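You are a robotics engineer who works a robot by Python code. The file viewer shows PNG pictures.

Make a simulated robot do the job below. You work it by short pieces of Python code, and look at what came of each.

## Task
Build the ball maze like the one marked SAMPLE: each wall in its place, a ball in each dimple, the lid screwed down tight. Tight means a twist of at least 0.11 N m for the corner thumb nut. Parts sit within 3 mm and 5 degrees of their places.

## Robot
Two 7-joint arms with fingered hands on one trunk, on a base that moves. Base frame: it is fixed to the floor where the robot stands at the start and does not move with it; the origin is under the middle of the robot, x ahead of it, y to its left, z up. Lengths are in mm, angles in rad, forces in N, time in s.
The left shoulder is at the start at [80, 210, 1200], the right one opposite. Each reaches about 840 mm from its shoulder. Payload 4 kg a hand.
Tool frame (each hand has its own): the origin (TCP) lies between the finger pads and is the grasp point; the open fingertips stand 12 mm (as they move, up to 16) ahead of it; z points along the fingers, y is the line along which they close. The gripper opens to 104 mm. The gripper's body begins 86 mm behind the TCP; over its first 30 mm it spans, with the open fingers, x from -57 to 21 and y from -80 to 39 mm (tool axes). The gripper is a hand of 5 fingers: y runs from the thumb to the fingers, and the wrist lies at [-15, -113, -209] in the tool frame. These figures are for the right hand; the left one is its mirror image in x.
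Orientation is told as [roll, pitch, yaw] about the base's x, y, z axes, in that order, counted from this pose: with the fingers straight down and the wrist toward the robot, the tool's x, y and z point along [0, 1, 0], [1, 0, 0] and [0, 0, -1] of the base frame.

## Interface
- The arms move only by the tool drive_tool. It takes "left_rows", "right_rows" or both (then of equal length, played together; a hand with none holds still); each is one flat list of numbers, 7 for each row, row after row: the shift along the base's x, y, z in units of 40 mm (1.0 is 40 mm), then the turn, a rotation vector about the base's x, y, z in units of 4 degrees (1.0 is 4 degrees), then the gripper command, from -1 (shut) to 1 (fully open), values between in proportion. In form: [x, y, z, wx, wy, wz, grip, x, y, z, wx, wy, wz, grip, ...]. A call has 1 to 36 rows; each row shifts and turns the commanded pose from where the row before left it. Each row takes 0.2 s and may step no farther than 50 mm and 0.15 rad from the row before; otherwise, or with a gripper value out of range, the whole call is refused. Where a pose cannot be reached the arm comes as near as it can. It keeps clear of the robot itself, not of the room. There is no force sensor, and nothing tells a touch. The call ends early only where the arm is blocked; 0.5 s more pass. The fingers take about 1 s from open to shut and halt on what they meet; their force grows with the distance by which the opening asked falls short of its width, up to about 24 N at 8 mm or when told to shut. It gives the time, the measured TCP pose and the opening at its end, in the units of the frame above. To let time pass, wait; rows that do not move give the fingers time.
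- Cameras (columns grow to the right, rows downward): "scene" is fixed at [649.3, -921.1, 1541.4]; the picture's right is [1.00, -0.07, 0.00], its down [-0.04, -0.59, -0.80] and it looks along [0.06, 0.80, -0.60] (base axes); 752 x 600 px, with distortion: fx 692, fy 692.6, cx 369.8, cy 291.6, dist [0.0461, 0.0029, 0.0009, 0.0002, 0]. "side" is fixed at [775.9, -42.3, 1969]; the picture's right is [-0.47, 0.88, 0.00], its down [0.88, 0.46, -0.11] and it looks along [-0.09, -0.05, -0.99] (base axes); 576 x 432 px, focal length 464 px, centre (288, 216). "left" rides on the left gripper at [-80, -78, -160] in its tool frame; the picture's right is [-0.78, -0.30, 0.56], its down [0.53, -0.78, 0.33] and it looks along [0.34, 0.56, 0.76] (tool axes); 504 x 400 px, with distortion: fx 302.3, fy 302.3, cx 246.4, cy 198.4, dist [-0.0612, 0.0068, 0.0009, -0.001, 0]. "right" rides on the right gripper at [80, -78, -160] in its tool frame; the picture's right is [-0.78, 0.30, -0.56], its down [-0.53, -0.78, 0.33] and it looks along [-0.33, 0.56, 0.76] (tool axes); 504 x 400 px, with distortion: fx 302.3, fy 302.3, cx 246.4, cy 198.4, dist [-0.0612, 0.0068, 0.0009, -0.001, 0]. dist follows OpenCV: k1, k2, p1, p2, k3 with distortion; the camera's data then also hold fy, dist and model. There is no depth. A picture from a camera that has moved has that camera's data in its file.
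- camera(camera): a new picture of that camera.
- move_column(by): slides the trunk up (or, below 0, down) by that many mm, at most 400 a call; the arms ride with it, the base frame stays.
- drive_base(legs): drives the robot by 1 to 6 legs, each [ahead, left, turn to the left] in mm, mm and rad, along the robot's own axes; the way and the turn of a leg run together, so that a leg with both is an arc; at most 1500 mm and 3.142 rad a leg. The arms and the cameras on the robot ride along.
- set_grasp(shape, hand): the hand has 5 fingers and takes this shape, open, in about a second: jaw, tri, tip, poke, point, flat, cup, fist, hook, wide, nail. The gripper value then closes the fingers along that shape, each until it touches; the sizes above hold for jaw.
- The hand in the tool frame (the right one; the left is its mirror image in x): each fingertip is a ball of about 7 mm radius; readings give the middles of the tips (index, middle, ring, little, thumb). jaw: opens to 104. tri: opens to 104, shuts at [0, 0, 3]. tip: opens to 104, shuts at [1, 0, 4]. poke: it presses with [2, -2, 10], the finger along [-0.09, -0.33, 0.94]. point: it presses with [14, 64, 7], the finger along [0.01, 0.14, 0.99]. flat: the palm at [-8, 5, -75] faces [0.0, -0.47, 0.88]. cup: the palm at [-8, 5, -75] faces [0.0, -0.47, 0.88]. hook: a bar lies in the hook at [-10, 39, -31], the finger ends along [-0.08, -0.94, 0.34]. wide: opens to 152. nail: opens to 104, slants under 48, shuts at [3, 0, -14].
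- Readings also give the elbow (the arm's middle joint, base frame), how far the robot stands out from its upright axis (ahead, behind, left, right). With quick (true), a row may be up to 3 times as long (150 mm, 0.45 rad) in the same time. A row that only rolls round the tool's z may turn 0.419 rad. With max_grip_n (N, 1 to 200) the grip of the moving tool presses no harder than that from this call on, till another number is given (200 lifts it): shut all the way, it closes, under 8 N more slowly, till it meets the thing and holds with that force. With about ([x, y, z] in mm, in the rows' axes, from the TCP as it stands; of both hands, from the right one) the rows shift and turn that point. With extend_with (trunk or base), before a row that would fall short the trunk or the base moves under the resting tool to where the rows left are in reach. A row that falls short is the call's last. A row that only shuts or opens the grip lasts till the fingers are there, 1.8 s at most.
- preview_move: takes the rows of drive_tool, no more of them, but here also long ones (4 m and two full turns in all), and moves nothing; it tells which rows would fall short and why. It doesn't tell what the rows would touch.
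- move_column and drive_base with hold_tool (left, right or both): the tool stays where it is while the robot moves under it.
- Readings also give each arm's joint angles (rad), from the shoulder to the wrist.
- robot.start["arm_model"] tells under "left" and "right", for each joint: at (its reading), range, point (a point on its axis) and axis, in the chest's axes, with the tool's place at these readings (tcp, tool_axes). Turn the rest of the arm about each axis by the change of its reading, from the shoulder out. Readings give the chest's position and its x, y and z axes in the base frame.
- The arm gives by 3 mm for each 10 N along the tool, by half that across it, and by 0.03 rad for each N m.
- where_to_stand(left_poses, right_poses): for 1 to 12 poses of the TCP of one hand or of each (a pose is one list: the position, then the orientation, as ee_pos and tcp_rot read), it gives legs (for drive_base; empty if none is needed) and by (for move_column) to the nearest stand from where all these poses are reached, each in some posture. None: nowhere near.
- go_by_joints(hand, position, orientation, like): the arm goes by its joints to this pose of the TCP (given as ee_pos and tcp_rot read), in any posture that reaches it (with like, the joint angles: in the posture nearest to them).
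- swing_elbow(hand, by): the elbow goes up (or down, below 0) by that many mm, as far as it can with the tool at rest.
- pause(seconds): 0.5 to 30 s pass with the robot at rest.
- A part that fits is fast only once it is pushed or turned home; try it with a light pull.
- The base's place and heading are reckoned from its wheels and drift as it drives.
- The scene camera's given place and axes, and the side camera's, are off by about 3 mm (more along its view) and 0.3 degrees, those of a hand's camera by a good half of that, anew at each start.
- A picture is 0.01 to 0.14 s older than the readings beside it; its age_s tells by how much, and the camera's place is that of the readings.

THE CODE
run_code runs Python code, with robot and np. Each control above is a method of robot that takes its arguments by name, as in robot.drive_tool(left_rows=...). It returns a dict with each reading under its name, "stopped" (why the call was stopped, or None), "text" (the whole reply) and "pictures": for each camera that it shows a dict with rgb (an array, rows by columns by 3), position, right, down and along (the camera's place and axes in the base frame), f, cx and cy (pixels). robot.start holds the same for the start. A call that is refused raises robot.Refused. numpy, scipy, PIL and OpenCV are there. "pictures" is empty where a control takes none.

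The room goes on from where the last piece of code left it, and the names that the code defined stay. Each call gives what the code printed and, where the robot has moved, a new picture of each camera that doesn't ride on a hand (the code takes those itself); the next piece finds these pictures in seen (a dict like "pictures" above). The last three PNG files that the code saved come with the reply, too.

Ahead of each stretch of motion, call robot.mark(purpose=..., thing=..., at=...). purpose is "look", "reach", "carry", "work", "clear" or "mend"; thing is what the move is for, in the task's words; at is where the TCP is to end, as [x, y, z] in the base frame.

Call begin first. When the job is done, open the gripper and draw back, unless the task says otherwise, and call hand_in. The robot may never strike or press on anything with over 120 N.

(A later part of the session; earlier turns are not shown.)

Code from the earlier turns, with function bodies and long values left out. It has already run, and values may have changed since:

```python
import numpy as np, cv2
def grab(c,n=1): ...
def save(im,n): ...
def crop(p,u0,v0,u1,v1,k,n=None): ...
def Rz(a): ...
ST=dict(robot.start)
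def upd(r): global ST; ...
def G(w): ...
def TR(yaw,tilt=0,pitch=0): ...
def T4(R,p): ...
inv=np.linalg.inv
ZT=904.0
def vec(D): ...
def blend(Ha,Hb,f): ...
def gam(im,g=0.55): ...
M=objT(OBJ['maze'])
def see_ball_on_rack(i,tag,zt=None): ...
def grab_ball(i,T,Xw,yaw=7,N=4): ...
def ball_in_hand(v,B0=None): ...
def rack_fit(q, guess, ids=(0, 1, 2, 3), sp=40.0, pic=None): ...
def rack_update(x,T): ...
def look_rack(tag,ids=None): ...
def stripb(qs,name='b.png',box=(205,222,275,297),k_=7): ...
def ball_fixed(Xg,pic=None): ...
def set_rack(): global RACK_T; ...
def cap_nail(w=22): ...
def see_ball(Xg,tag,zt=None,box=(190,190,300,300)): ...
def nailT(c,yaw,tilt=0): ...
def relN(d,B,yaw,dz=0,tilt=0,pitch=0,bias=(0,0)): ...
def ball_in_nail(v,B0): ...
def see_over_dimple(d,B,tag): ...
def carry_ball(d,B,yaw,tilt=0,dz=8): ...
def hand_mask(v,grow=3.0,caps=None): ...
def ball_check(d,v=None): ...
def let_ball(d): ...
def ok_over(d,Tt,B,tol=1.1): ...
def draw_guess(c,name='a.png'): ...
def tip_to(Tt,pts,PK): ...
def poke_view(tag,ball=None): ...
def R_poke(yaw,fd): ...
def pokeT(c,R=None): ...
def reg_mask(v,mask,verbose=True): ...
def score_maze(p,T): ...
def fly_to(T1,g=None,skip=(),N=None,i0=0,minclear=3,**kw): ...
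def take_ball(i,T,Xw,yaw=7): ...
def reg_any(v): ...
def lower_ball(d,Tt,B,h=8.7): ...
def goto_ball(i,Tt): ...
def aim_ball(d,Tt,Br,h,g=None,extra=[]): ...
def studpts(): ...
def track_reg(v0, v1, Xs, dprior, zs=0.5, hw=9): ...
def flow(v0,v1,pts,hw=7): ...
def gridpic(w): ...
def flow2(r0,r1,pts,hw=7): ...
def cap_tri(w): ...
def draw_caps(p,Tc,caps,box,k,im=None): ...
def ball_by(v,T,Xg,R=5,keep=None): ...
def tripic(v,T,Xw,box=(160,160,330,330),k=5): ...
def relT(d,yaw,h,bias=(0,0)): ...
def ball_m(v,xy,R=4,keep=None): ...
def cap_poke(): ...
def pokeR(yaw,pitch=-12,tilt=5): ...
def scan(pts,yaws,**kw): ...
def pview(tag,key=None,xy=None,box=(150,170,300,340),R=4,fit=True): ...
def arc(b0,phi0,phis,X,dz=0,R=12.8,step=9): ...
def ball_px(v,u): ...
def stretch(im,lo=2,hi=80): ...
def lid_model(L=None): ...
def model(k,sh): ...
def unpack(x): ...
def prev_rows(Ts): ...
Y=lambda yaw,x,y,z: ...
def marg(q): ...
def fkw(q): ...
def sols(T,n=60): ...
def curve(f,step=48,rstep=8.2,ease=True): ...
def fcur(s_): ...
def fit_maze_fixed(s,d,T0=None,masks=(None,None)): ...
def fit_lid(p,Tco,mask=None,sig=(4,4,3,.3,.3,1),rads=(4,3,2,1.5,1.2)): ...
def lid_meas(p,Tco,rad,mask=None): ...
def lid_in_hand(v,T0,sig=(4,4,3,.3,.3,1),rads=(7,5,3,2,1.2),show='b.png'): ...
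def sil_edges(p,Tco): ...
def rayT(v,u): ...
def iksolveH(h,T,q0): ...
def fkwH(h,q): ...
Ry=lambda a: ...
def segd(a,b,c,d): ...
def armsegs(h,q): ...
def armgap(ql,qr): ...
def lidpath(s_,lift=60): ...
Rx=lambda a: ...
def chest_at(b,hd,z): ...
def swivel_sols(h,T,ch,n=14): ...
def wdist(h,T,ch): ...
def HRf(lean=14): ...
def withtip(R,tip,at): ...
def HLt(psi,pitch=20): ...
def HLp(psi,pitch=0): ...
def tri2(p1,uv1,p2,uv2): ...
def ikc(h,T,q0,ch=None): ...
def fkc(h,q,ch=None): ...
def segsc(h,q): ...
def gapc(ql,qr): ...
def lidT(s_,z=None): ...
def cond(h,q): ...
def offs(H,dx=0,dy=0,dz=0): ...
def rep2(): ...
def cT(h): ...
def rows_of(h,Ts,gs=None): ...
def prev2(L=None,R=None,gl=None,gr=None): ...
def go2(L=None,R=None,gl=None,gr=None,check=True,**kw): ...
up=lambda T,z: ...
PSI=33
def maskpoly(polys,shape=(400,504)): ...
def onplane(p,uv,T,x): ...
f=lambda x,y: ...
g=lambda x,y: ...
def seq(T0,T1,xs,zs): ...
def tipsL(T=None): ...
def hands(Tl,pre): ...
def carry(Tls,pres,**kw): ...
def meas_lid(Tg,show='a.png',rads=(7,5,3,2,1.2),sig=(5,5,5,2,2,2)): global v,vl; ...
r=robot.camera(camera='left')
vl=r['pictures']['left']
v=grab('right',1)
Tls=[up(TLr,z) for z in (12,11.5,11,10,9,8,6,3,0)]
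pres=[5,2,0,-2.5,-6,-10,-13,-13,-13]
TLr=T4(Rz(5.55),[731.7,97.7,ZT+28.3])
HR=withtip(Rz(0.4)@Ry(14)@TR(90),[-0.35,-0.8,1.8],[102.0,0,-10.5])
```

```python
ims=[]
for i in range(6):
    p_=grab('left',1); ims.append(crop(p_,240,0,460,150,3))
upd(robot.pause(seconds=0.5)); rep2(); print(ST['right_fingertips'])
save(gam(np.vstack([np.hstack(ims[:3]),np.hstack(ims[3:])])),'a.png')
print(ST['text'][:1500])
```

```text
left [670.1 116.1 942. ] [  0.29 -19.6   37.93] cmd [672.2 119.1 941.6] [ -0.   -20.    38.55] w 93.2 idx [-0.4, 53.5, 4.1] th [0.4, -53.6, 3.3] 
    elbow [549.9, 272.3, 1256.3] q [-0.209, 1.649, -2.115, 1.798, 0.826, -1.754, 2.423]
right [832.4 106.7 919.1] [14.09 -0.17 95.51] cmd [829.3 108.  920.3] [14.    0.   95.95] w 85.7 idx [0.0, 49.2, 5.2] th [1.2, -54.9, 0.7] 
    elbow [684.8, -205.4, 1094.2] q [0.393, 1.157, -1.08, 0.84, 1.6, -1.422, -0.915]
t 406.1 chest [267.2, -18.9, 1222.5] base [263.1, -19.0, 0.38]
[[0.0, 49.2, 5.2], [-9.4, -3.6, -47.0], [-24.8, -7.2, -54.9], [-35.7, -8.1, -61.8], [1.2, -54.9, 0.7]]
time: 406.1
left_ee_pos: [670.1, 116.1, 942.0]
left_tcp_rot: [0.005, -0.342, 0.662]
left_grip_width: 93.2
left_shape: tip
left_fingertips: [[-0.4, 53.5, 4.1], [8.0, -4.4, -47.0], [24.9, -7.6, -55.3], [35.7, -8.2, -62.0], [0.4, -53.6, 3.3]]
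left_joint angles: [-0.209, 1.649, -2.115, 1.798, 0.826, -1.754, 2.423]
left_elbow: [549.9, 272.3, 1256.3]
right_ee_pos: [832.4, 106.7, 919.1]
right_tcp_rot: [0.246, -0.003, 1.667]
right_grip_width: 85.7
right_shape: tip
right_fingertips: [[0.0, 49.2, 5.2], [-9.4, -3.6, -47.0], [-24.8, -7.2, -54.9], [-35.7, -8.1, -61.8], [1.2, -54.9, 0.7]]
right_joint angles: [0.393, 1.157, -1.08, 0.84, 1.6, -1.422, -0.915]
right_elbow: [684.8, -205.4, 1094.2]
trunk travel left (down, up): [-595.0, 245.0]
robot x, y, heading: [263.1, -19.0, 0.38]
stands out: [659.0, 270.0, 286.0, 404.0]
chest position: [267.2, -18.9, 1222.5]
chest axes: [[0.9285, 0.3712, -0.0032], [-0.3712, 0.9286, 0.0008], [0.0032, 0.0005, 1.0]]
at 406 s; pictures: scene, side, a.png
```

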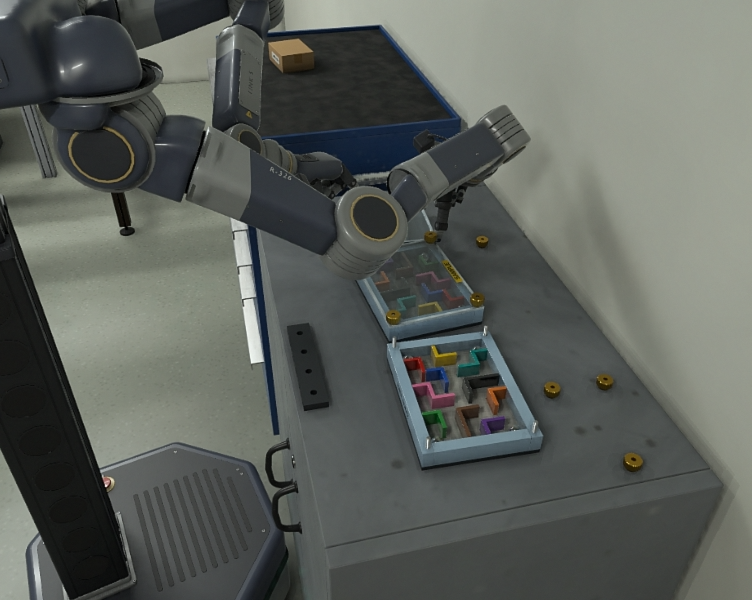

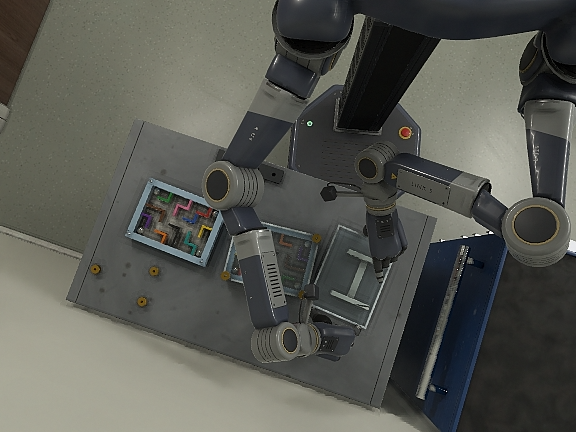

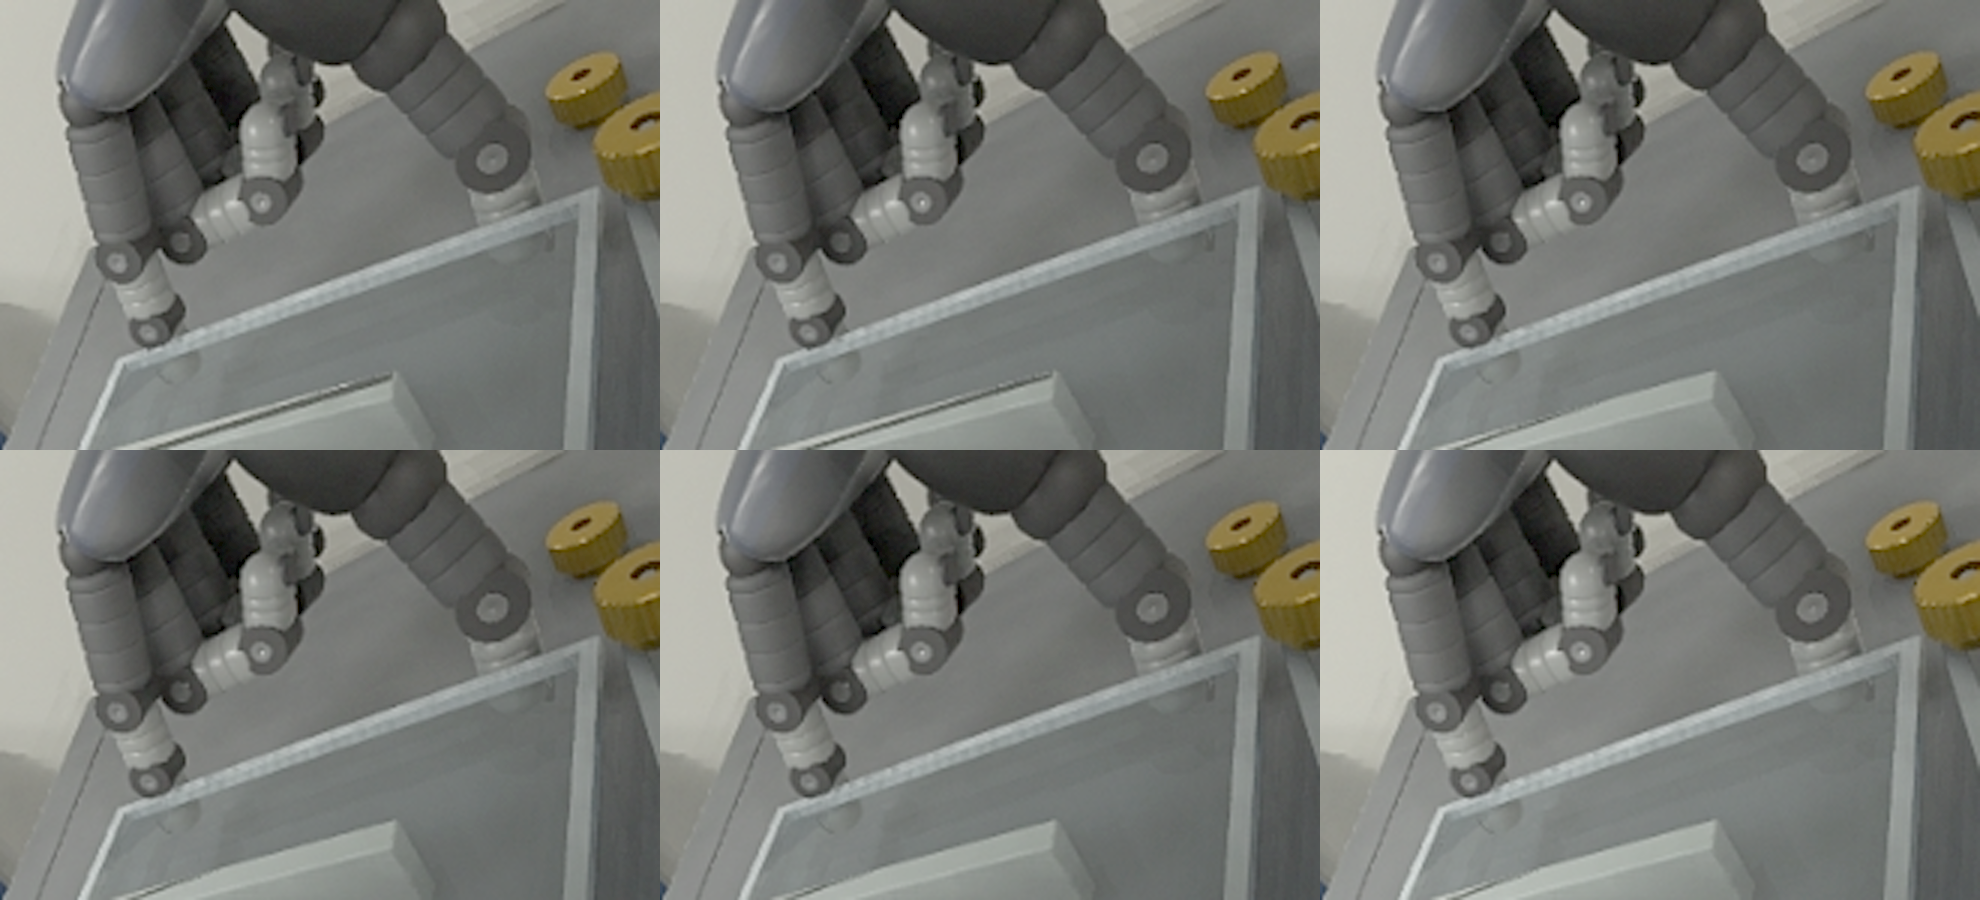

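```python
def fing(): print(ST['time'],'R',ST['right_ee_pos'],ST['right_grip_width'],ST['right_fingertips'][0],ST['right_fingertips'][4],'L',ST['left_ee_pos'],ST['left_grip_width'],ST['left_fingertips'][4])
go2(None,[cT('right')],check=False,max_grip_n=1); fing()
upd(robot.pause(seconds=0.7)); fing()
ims=[]
for i in range(3):
    p_=grab('left',1); ims.append(crop(p_,240,0,460,150,3))
save(gam(np.hstack(ims)),'b.png')
cl,cr=meas_lid(TLr)
```

```text
408.5 R [832.7, 106.8, 919.5] 84.9 [0.9, 49.6, 5.1] [1.2, -54.4, 0.5] L [670.2, 116.1, 942.0] 93.5 [0.4, -53.6, 3.3]
409.3 R [832.6, 106.8, 919.4] 83.8 [-0.1, 50.1, 3.4] [0.9, -56.8, 1.4] L [670.4, 116.1, 942.1] 94.1 [0.9, -54.1, 3.2]
 lid fit [ 0.52 -1.75  4.32  0.42  2.04 -0.56] sd [0.15 0.1  0.25 0.08 0.12 0.04] n 398 mad 0.18
 lid fit [ 0.34  2.23 -7.78 -1.19  0.03 -0.67] sd [0.32 0.27 1.09 0.97 0.23 0.21] n 395 mad 0.11
L [732.38  96.   933.26   0.32   2.06   4.99] R [731.82  99.95 921.16  -1.19  -0.03   4.88]
left tip in lid [-102.5    0.3  -16.3] right [[99.7, 48.8, -3.5], [100.4, -58.1, -3.8]]
at 411 s; pictures: scene, side, b.png, a.png
```

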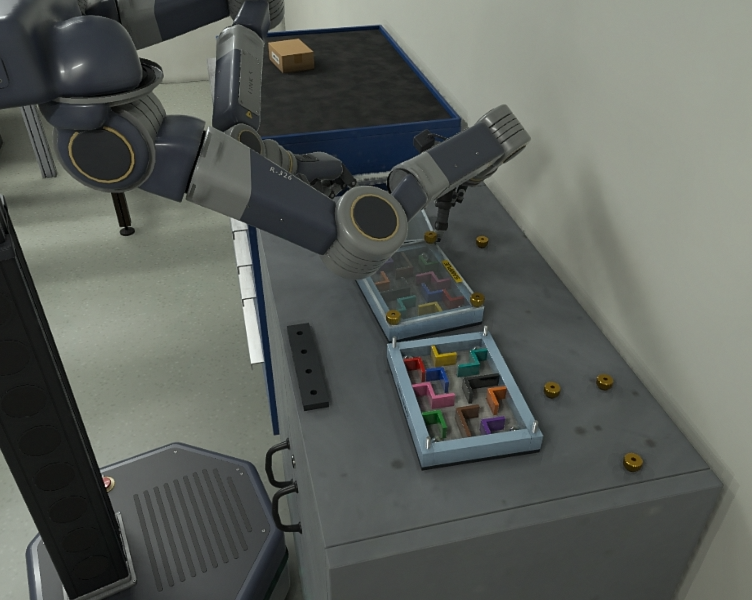

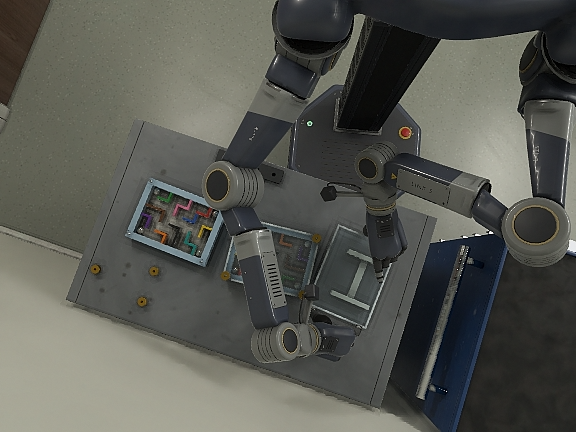

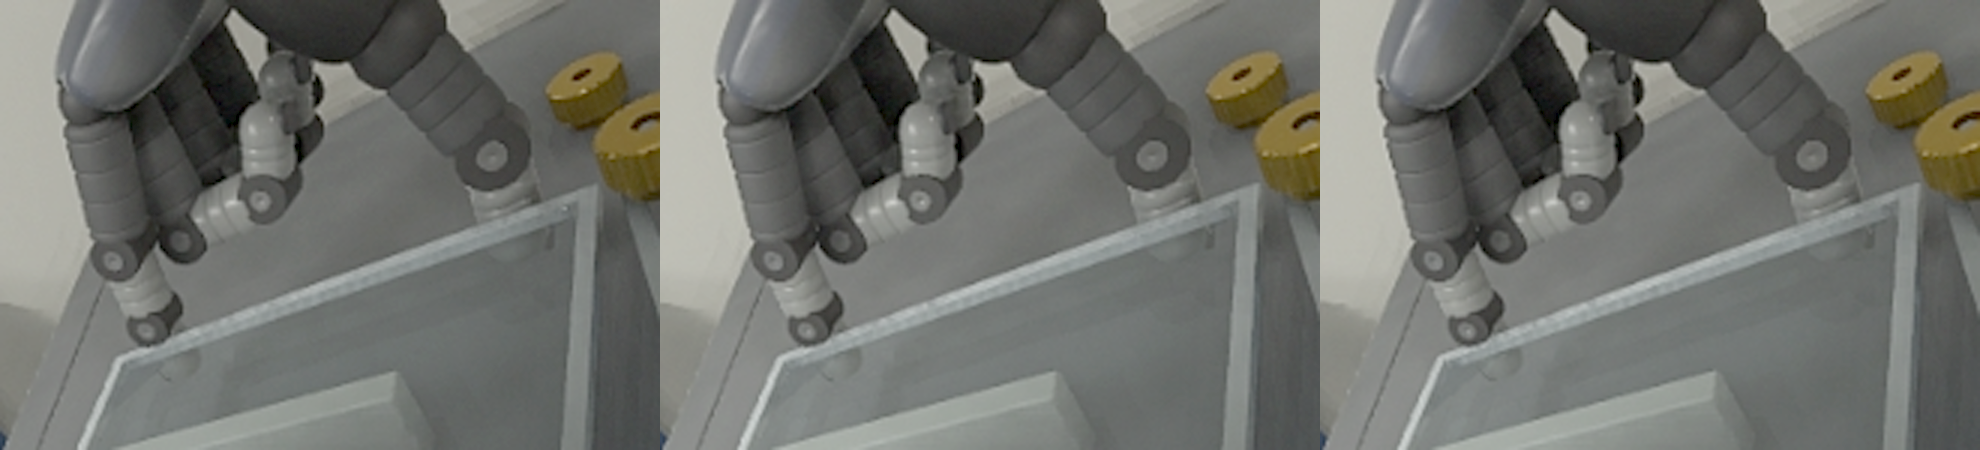

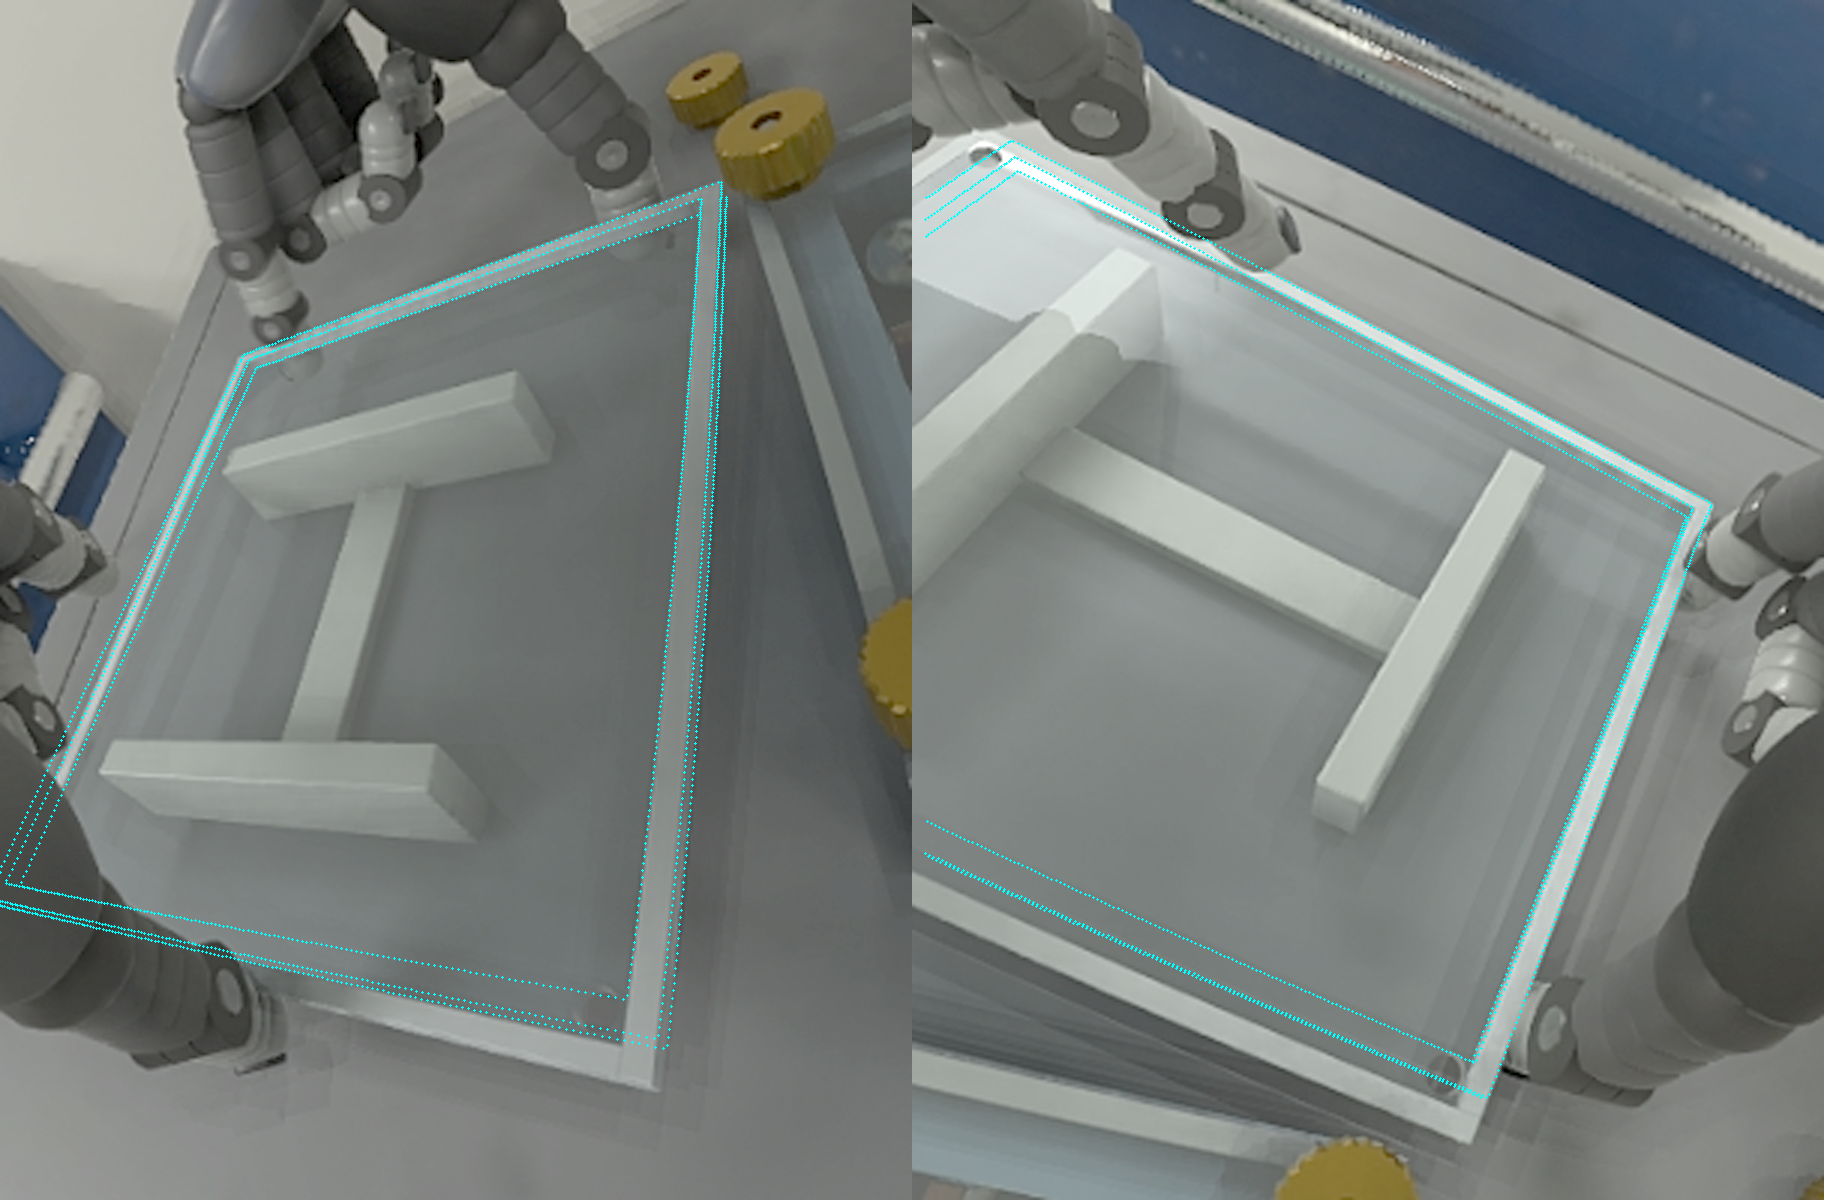

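```python
TLg=T4(Rz(5.0),[729.3,94.0,ZT+28.5])
cl,cr=meas_lid(TLg,show=None,rads=(5,3,2,1.2))
robot.mark(purpose='carry',thing='lid',at=[float(x) for x in (lidT(1,0)@HR)[:3,3]])
carry([up(TLr,z) for z in (1.5,4,8,12)],8); fing()
cl,cr=meas_lid(up(TLg,12),rads=(6,4,3,2,1.2))
```

```text
lid fit [-0.45  2.27  2.67  0.11 -0.25 -0.51] sd [0.09 0.08 0.19 0.08 0.1  0.03] n 494 mad 0.15
 lid fit [ 2.26 -1.8  -2.27  0.87 -0.07 -0.26] sd [0.07 0.03 0.26 0.23 0.06 0.03] n 586 mad 0.15
L [728.66  96.22 931.8    0.12  -0.25   4.49] R [731.71  92.4  926.87   0.87  -0.03   4.74]
left tip in lid [-99.4  -1.  -10.8] right [[100.2, 56.4, -11.3], [101.3, -50.5, -7.7]]
415.5 R [831.3, 108.8, 932.2] 85.0 [1.6, 48.5, 4.8] [0.9, -56.8, 1.4] L [671.2, 116.6, 952.5] 94.0 [0.0, -54.8, 2.5]
 lid fit [-0.14  0.87  1.21  1.67  0.21 -0.25] sd [0.1  0.08 0.2  0.09 0.1  0.03] n 492 mad 0.14
 lid fit [ 0.99 -1.29 -0.97  0.69  0.38 -0.04] sd [0.07 0.03 0.26 0.23 0.06 0.03] n 604 mad 0.16
L [729.09  94.85 942.34   1.66   0.28   4.75] R [730.4   92.8  940.17   0.67   0.41   4.96]
left tip in lid [-98.9  -2.  -11.5] right [[98.7, 54.8, -12.0], [101.3, -50.5, -7.8]]
at 417 s; pictures: scene, side, a.png
```

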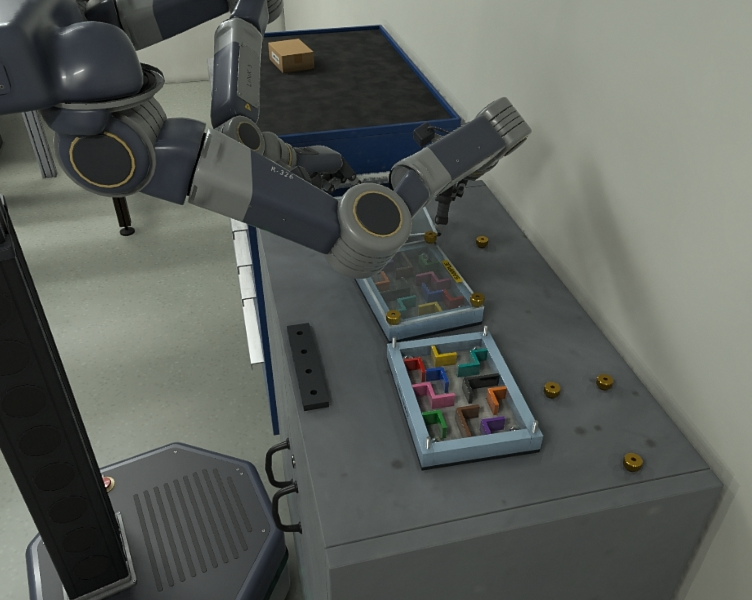

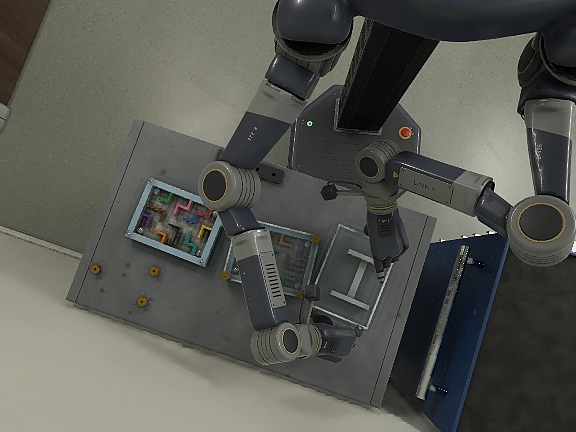

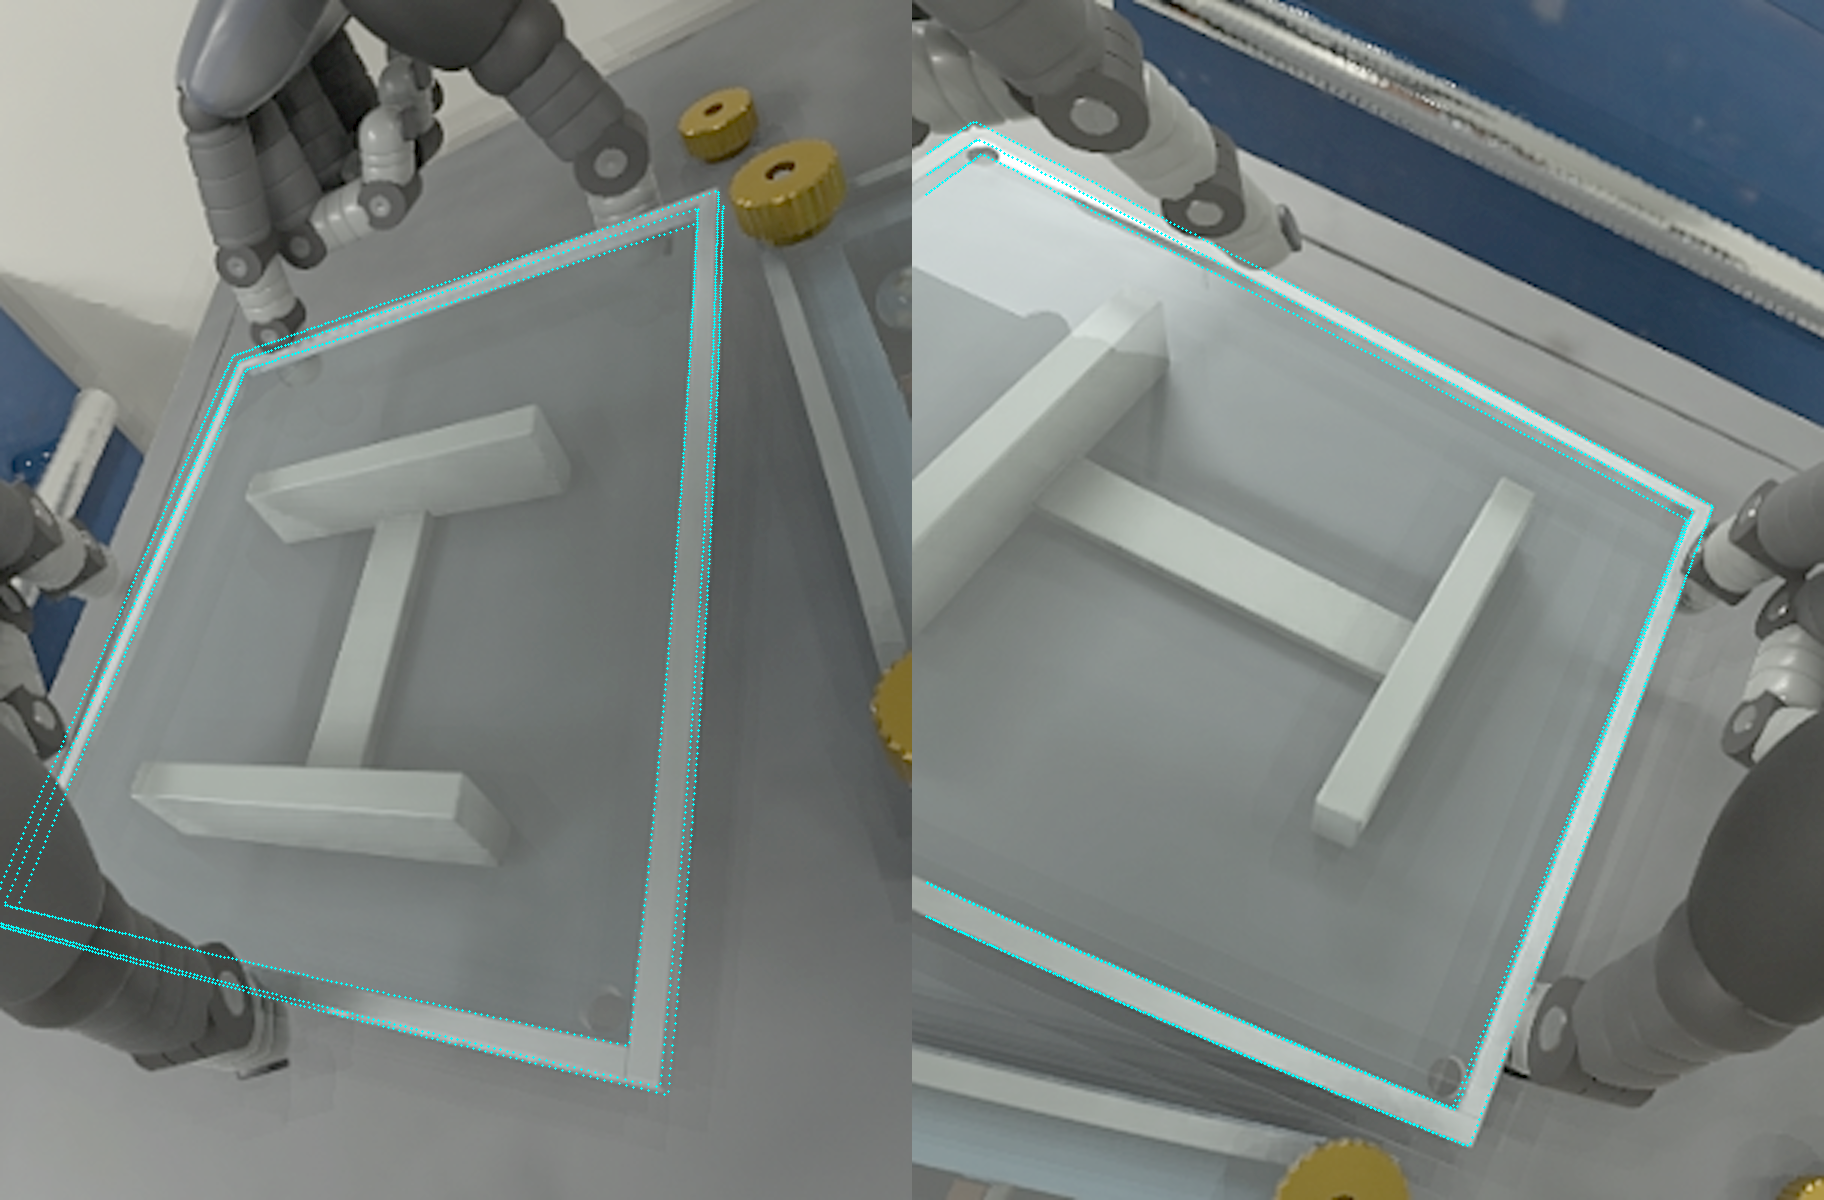

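```python
Tact=T4(Rz(4.87),[729.9,93.7,ZT+40.5]); GOFF=inv(up(TLr,12))@Tact; print(vec(GOFF).round(2))
TEND=T4(M[:3,:3],[M[0,3],M[1,3],ZT+84])@inv(GOFF); TST=up(TLr,56)
def lp(s_): return blend(TST,TEND,s_)
ss=np.array([.004,.015,.035,.065,.10,.14,.18,.22,.26,.295,.32,.335])
Tls=[up(TLr,z) for z in (17,25,35,45,52)]+[lp(x) for x in ss]
full=Tls+[lp(x) for x in np.linspace(.335,1,17)[1:]]+[up(TEND,-30)]
P=[hands(T,8) for T in full]; print(prev2([p[0] for p in P],[p[1] for p in P])[:200])
carry(Tls,8); rep2()
cl,cr=meas_lid(Tls[-1]@GOFF,rads=(6,4,3,2,1.2)); print(vec(Tls[-1]@GOFF).round(2))
```

```text
[-2.18 -3.81  0.2   0.    0.   -0.68]
every row is in reach
left fingertips at the last pose, as now bent (base frame): [[861.0, -294.0, 982.0], [822.0, -234.0, 1011.0], [831.0, -219.0, 1017.0], [837.0, -210.0, 1023.0], [796.0, -217.0, 94
left [714.6   5.5 998.1] [  0.4  -19.42   8.59] cmd [716.1   8.1 997.4] [ -0.   -20.     8.91] w 93.8 idx [-0.4, 53.5, 4.1] th [0.2, -54.0, 3.1] 
    elbow [544.2, 259.9, 1301.5] q [-0.258, 1.81, -2.026, 1.761, 0.747, -1.407, 2.037]
right [850.2 -80.7 976.3] [14.15 -0.06 65.72] cmd [847.1 -79.3 976.1] [14.    0.   66.31] w 84.0 idx [1.4, 47.9, 4.9] th [0.9, -56.8, 1.4] 
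    elbow [615.3, -357.1, 1078.9] q [1.025, 1.107, -1.091, 1.335, 1.536, -1.461, -0.527]
t 422.6 chest [267.7, -19.1, 1220.2] base [263.1, -19.0, 0.38]
 lid fit [ 1.08 -0.73  2.37  1.84  0.09 -0.32] sd [0.11 0.1  0.24 0.12 0.12 0.04] n 499 mad 0.13
 lid fit [ 2.59 -1.2  -0.82  1.09  0.28 -0.03] sd [0.07 0.03 0.26 0.23 0.05 0.03] n 605 mad 0.11
L [754.33 -43.64 987.33   1.83  -0.31 -25.09] R [755.5  -44.7  984.15   1.14   0.04 -24.8 ]
left tip in lid [-98.8  -1.9 -11.6] right [[98.7, 54.4, -12.4], [101.0, -50.2, -7.2]]
[753.65 -42.52 984.97   0.     0.   -24.77]
at 424 s; pictures: scene, side, a.png
```

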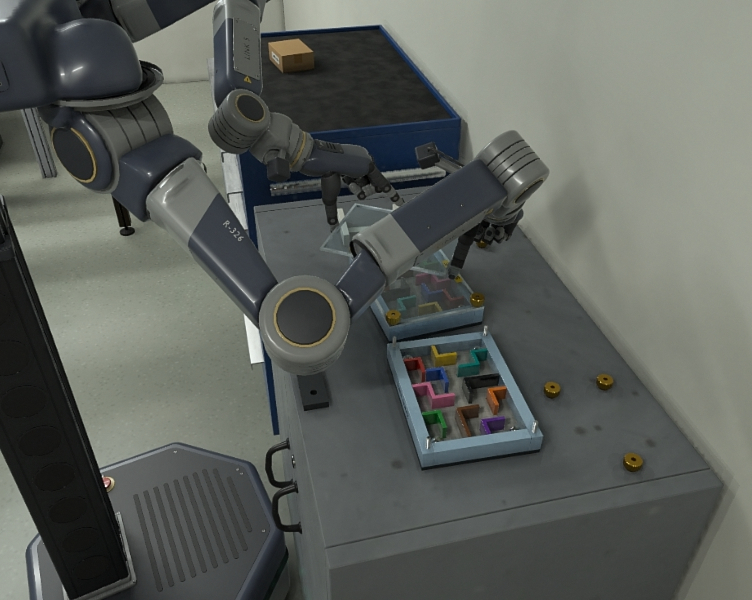

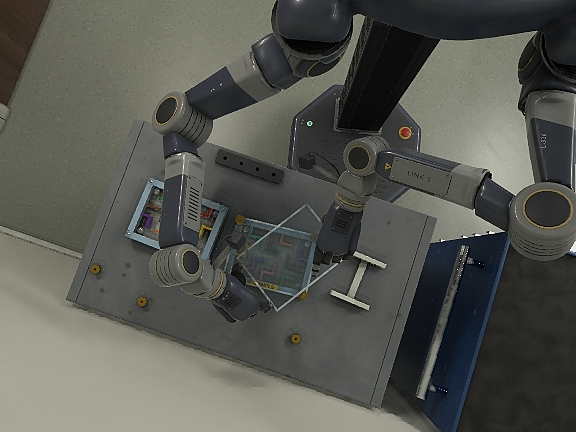

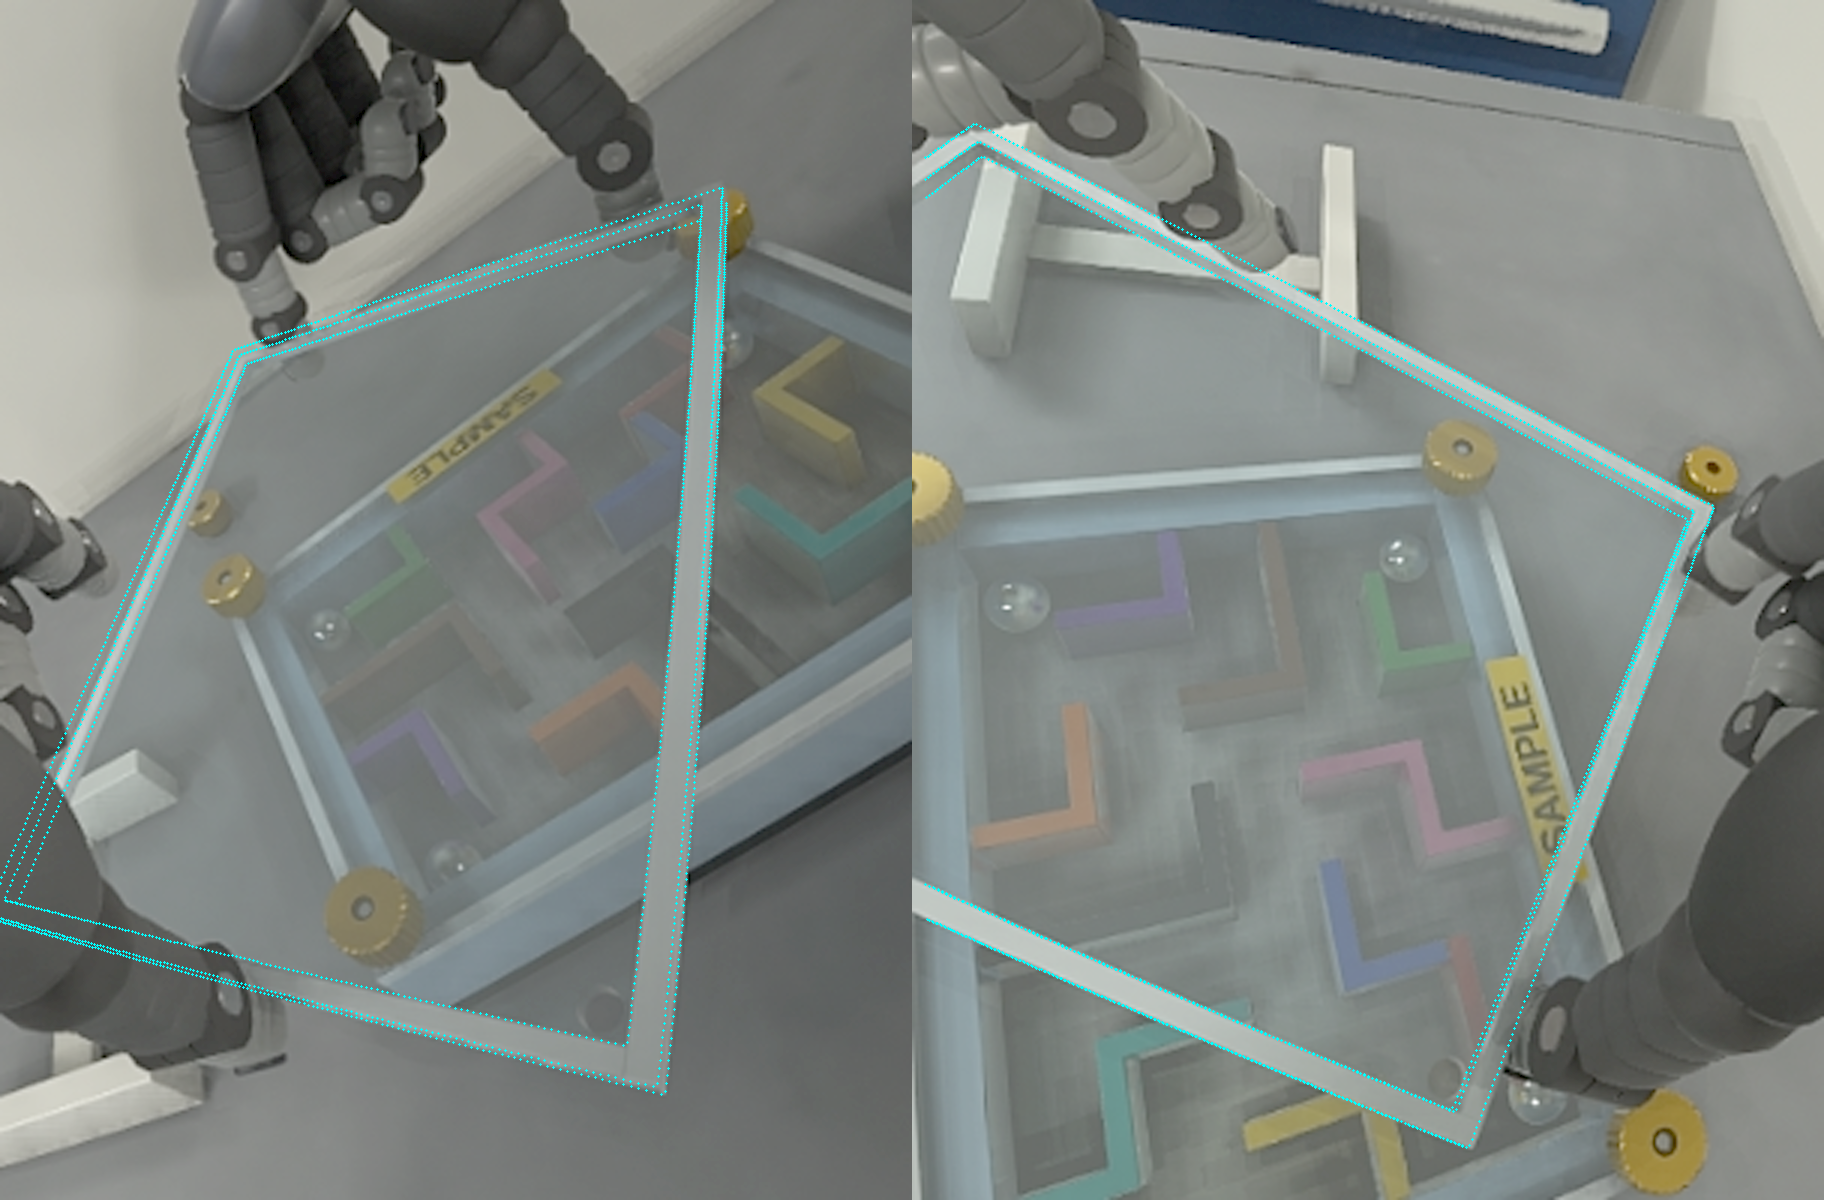

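```python
ds=np.array([.012,.025,.036,.04,.04,.04,.04,.04,.04,.04,.04,.038,.036,.034,.03,.028,.026,.024,.02,.016,.012,.008]); ds*= (1-.335)/ds.sum()
Tls=[lp(x) for x in .335+np.cumsum(ds)]
carry(Tls,8); rep2(); TLc=Tls[-1]
cl,cr=meas_lid(TLc@GOFF,rads=(6,4,3,2,1.2)); print(vec(TLc@GOFF).round(2))
```

```text
left [ 830.2 -253.2  996.3] [  0.4  -19.37 -50.02] cmd [ 827.7 -253.1  997.1] [ -0.   -20.   -49.94] w 93.3 idx [-0.4, 53.5, 4.1] th [-0.2, -55.0, 3.5] 
    elbow [552.9, 136.1, 1219.6] q [-0.684, 1.548, -1.873, 0.599, 1.766, -0.396, 0.04]
right [ 821.6 -415.   975.8] [14.15  0.23  6.88] cmd [ 820.7 -410.4  975.8] [14.    0.    7.46] w 85.2 idx [0.0, 48.4, 4.7] th [1.5, -55.4, 1.6] 
    elbow [465.5, -413.9, 1028.2] q [1.682, 0.93, -0.826, 1.422, 1.183, -1.52, -0.291]
t 430.6 chest [268.6, -19.8, 1219.8] base [263.2, -19.0, 0.38]
 lid fit [ 3.43  3.39  0.63  1.17 -0.55 -1.21] sd [0.1  0.09 0.22 0.11 0.11 0.04] n 497 mad 0.17
 lid fit [ 0.83  1.05  7.89 -6.29 -0.65 -1.4 ] sd [0.08 0.08 0.35 0.24 0.07 0.05] n 460 mad 0.17
L [ 807.51 -314.5   985.27    0.56   -1.31  -84.83] R [ 804.9  -312.18  992.52   -5.62    4.08  -84.93]
left tip in lid [-99.5  -2.2  -8. ] right [[100.9, 57.7, -16.9], [103.7, -45.8, -24.6]]
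[ 803.76 -311.46  984.64    0.      0.    -83.62]
at 432 s; pictures: scene, side, a.png
```

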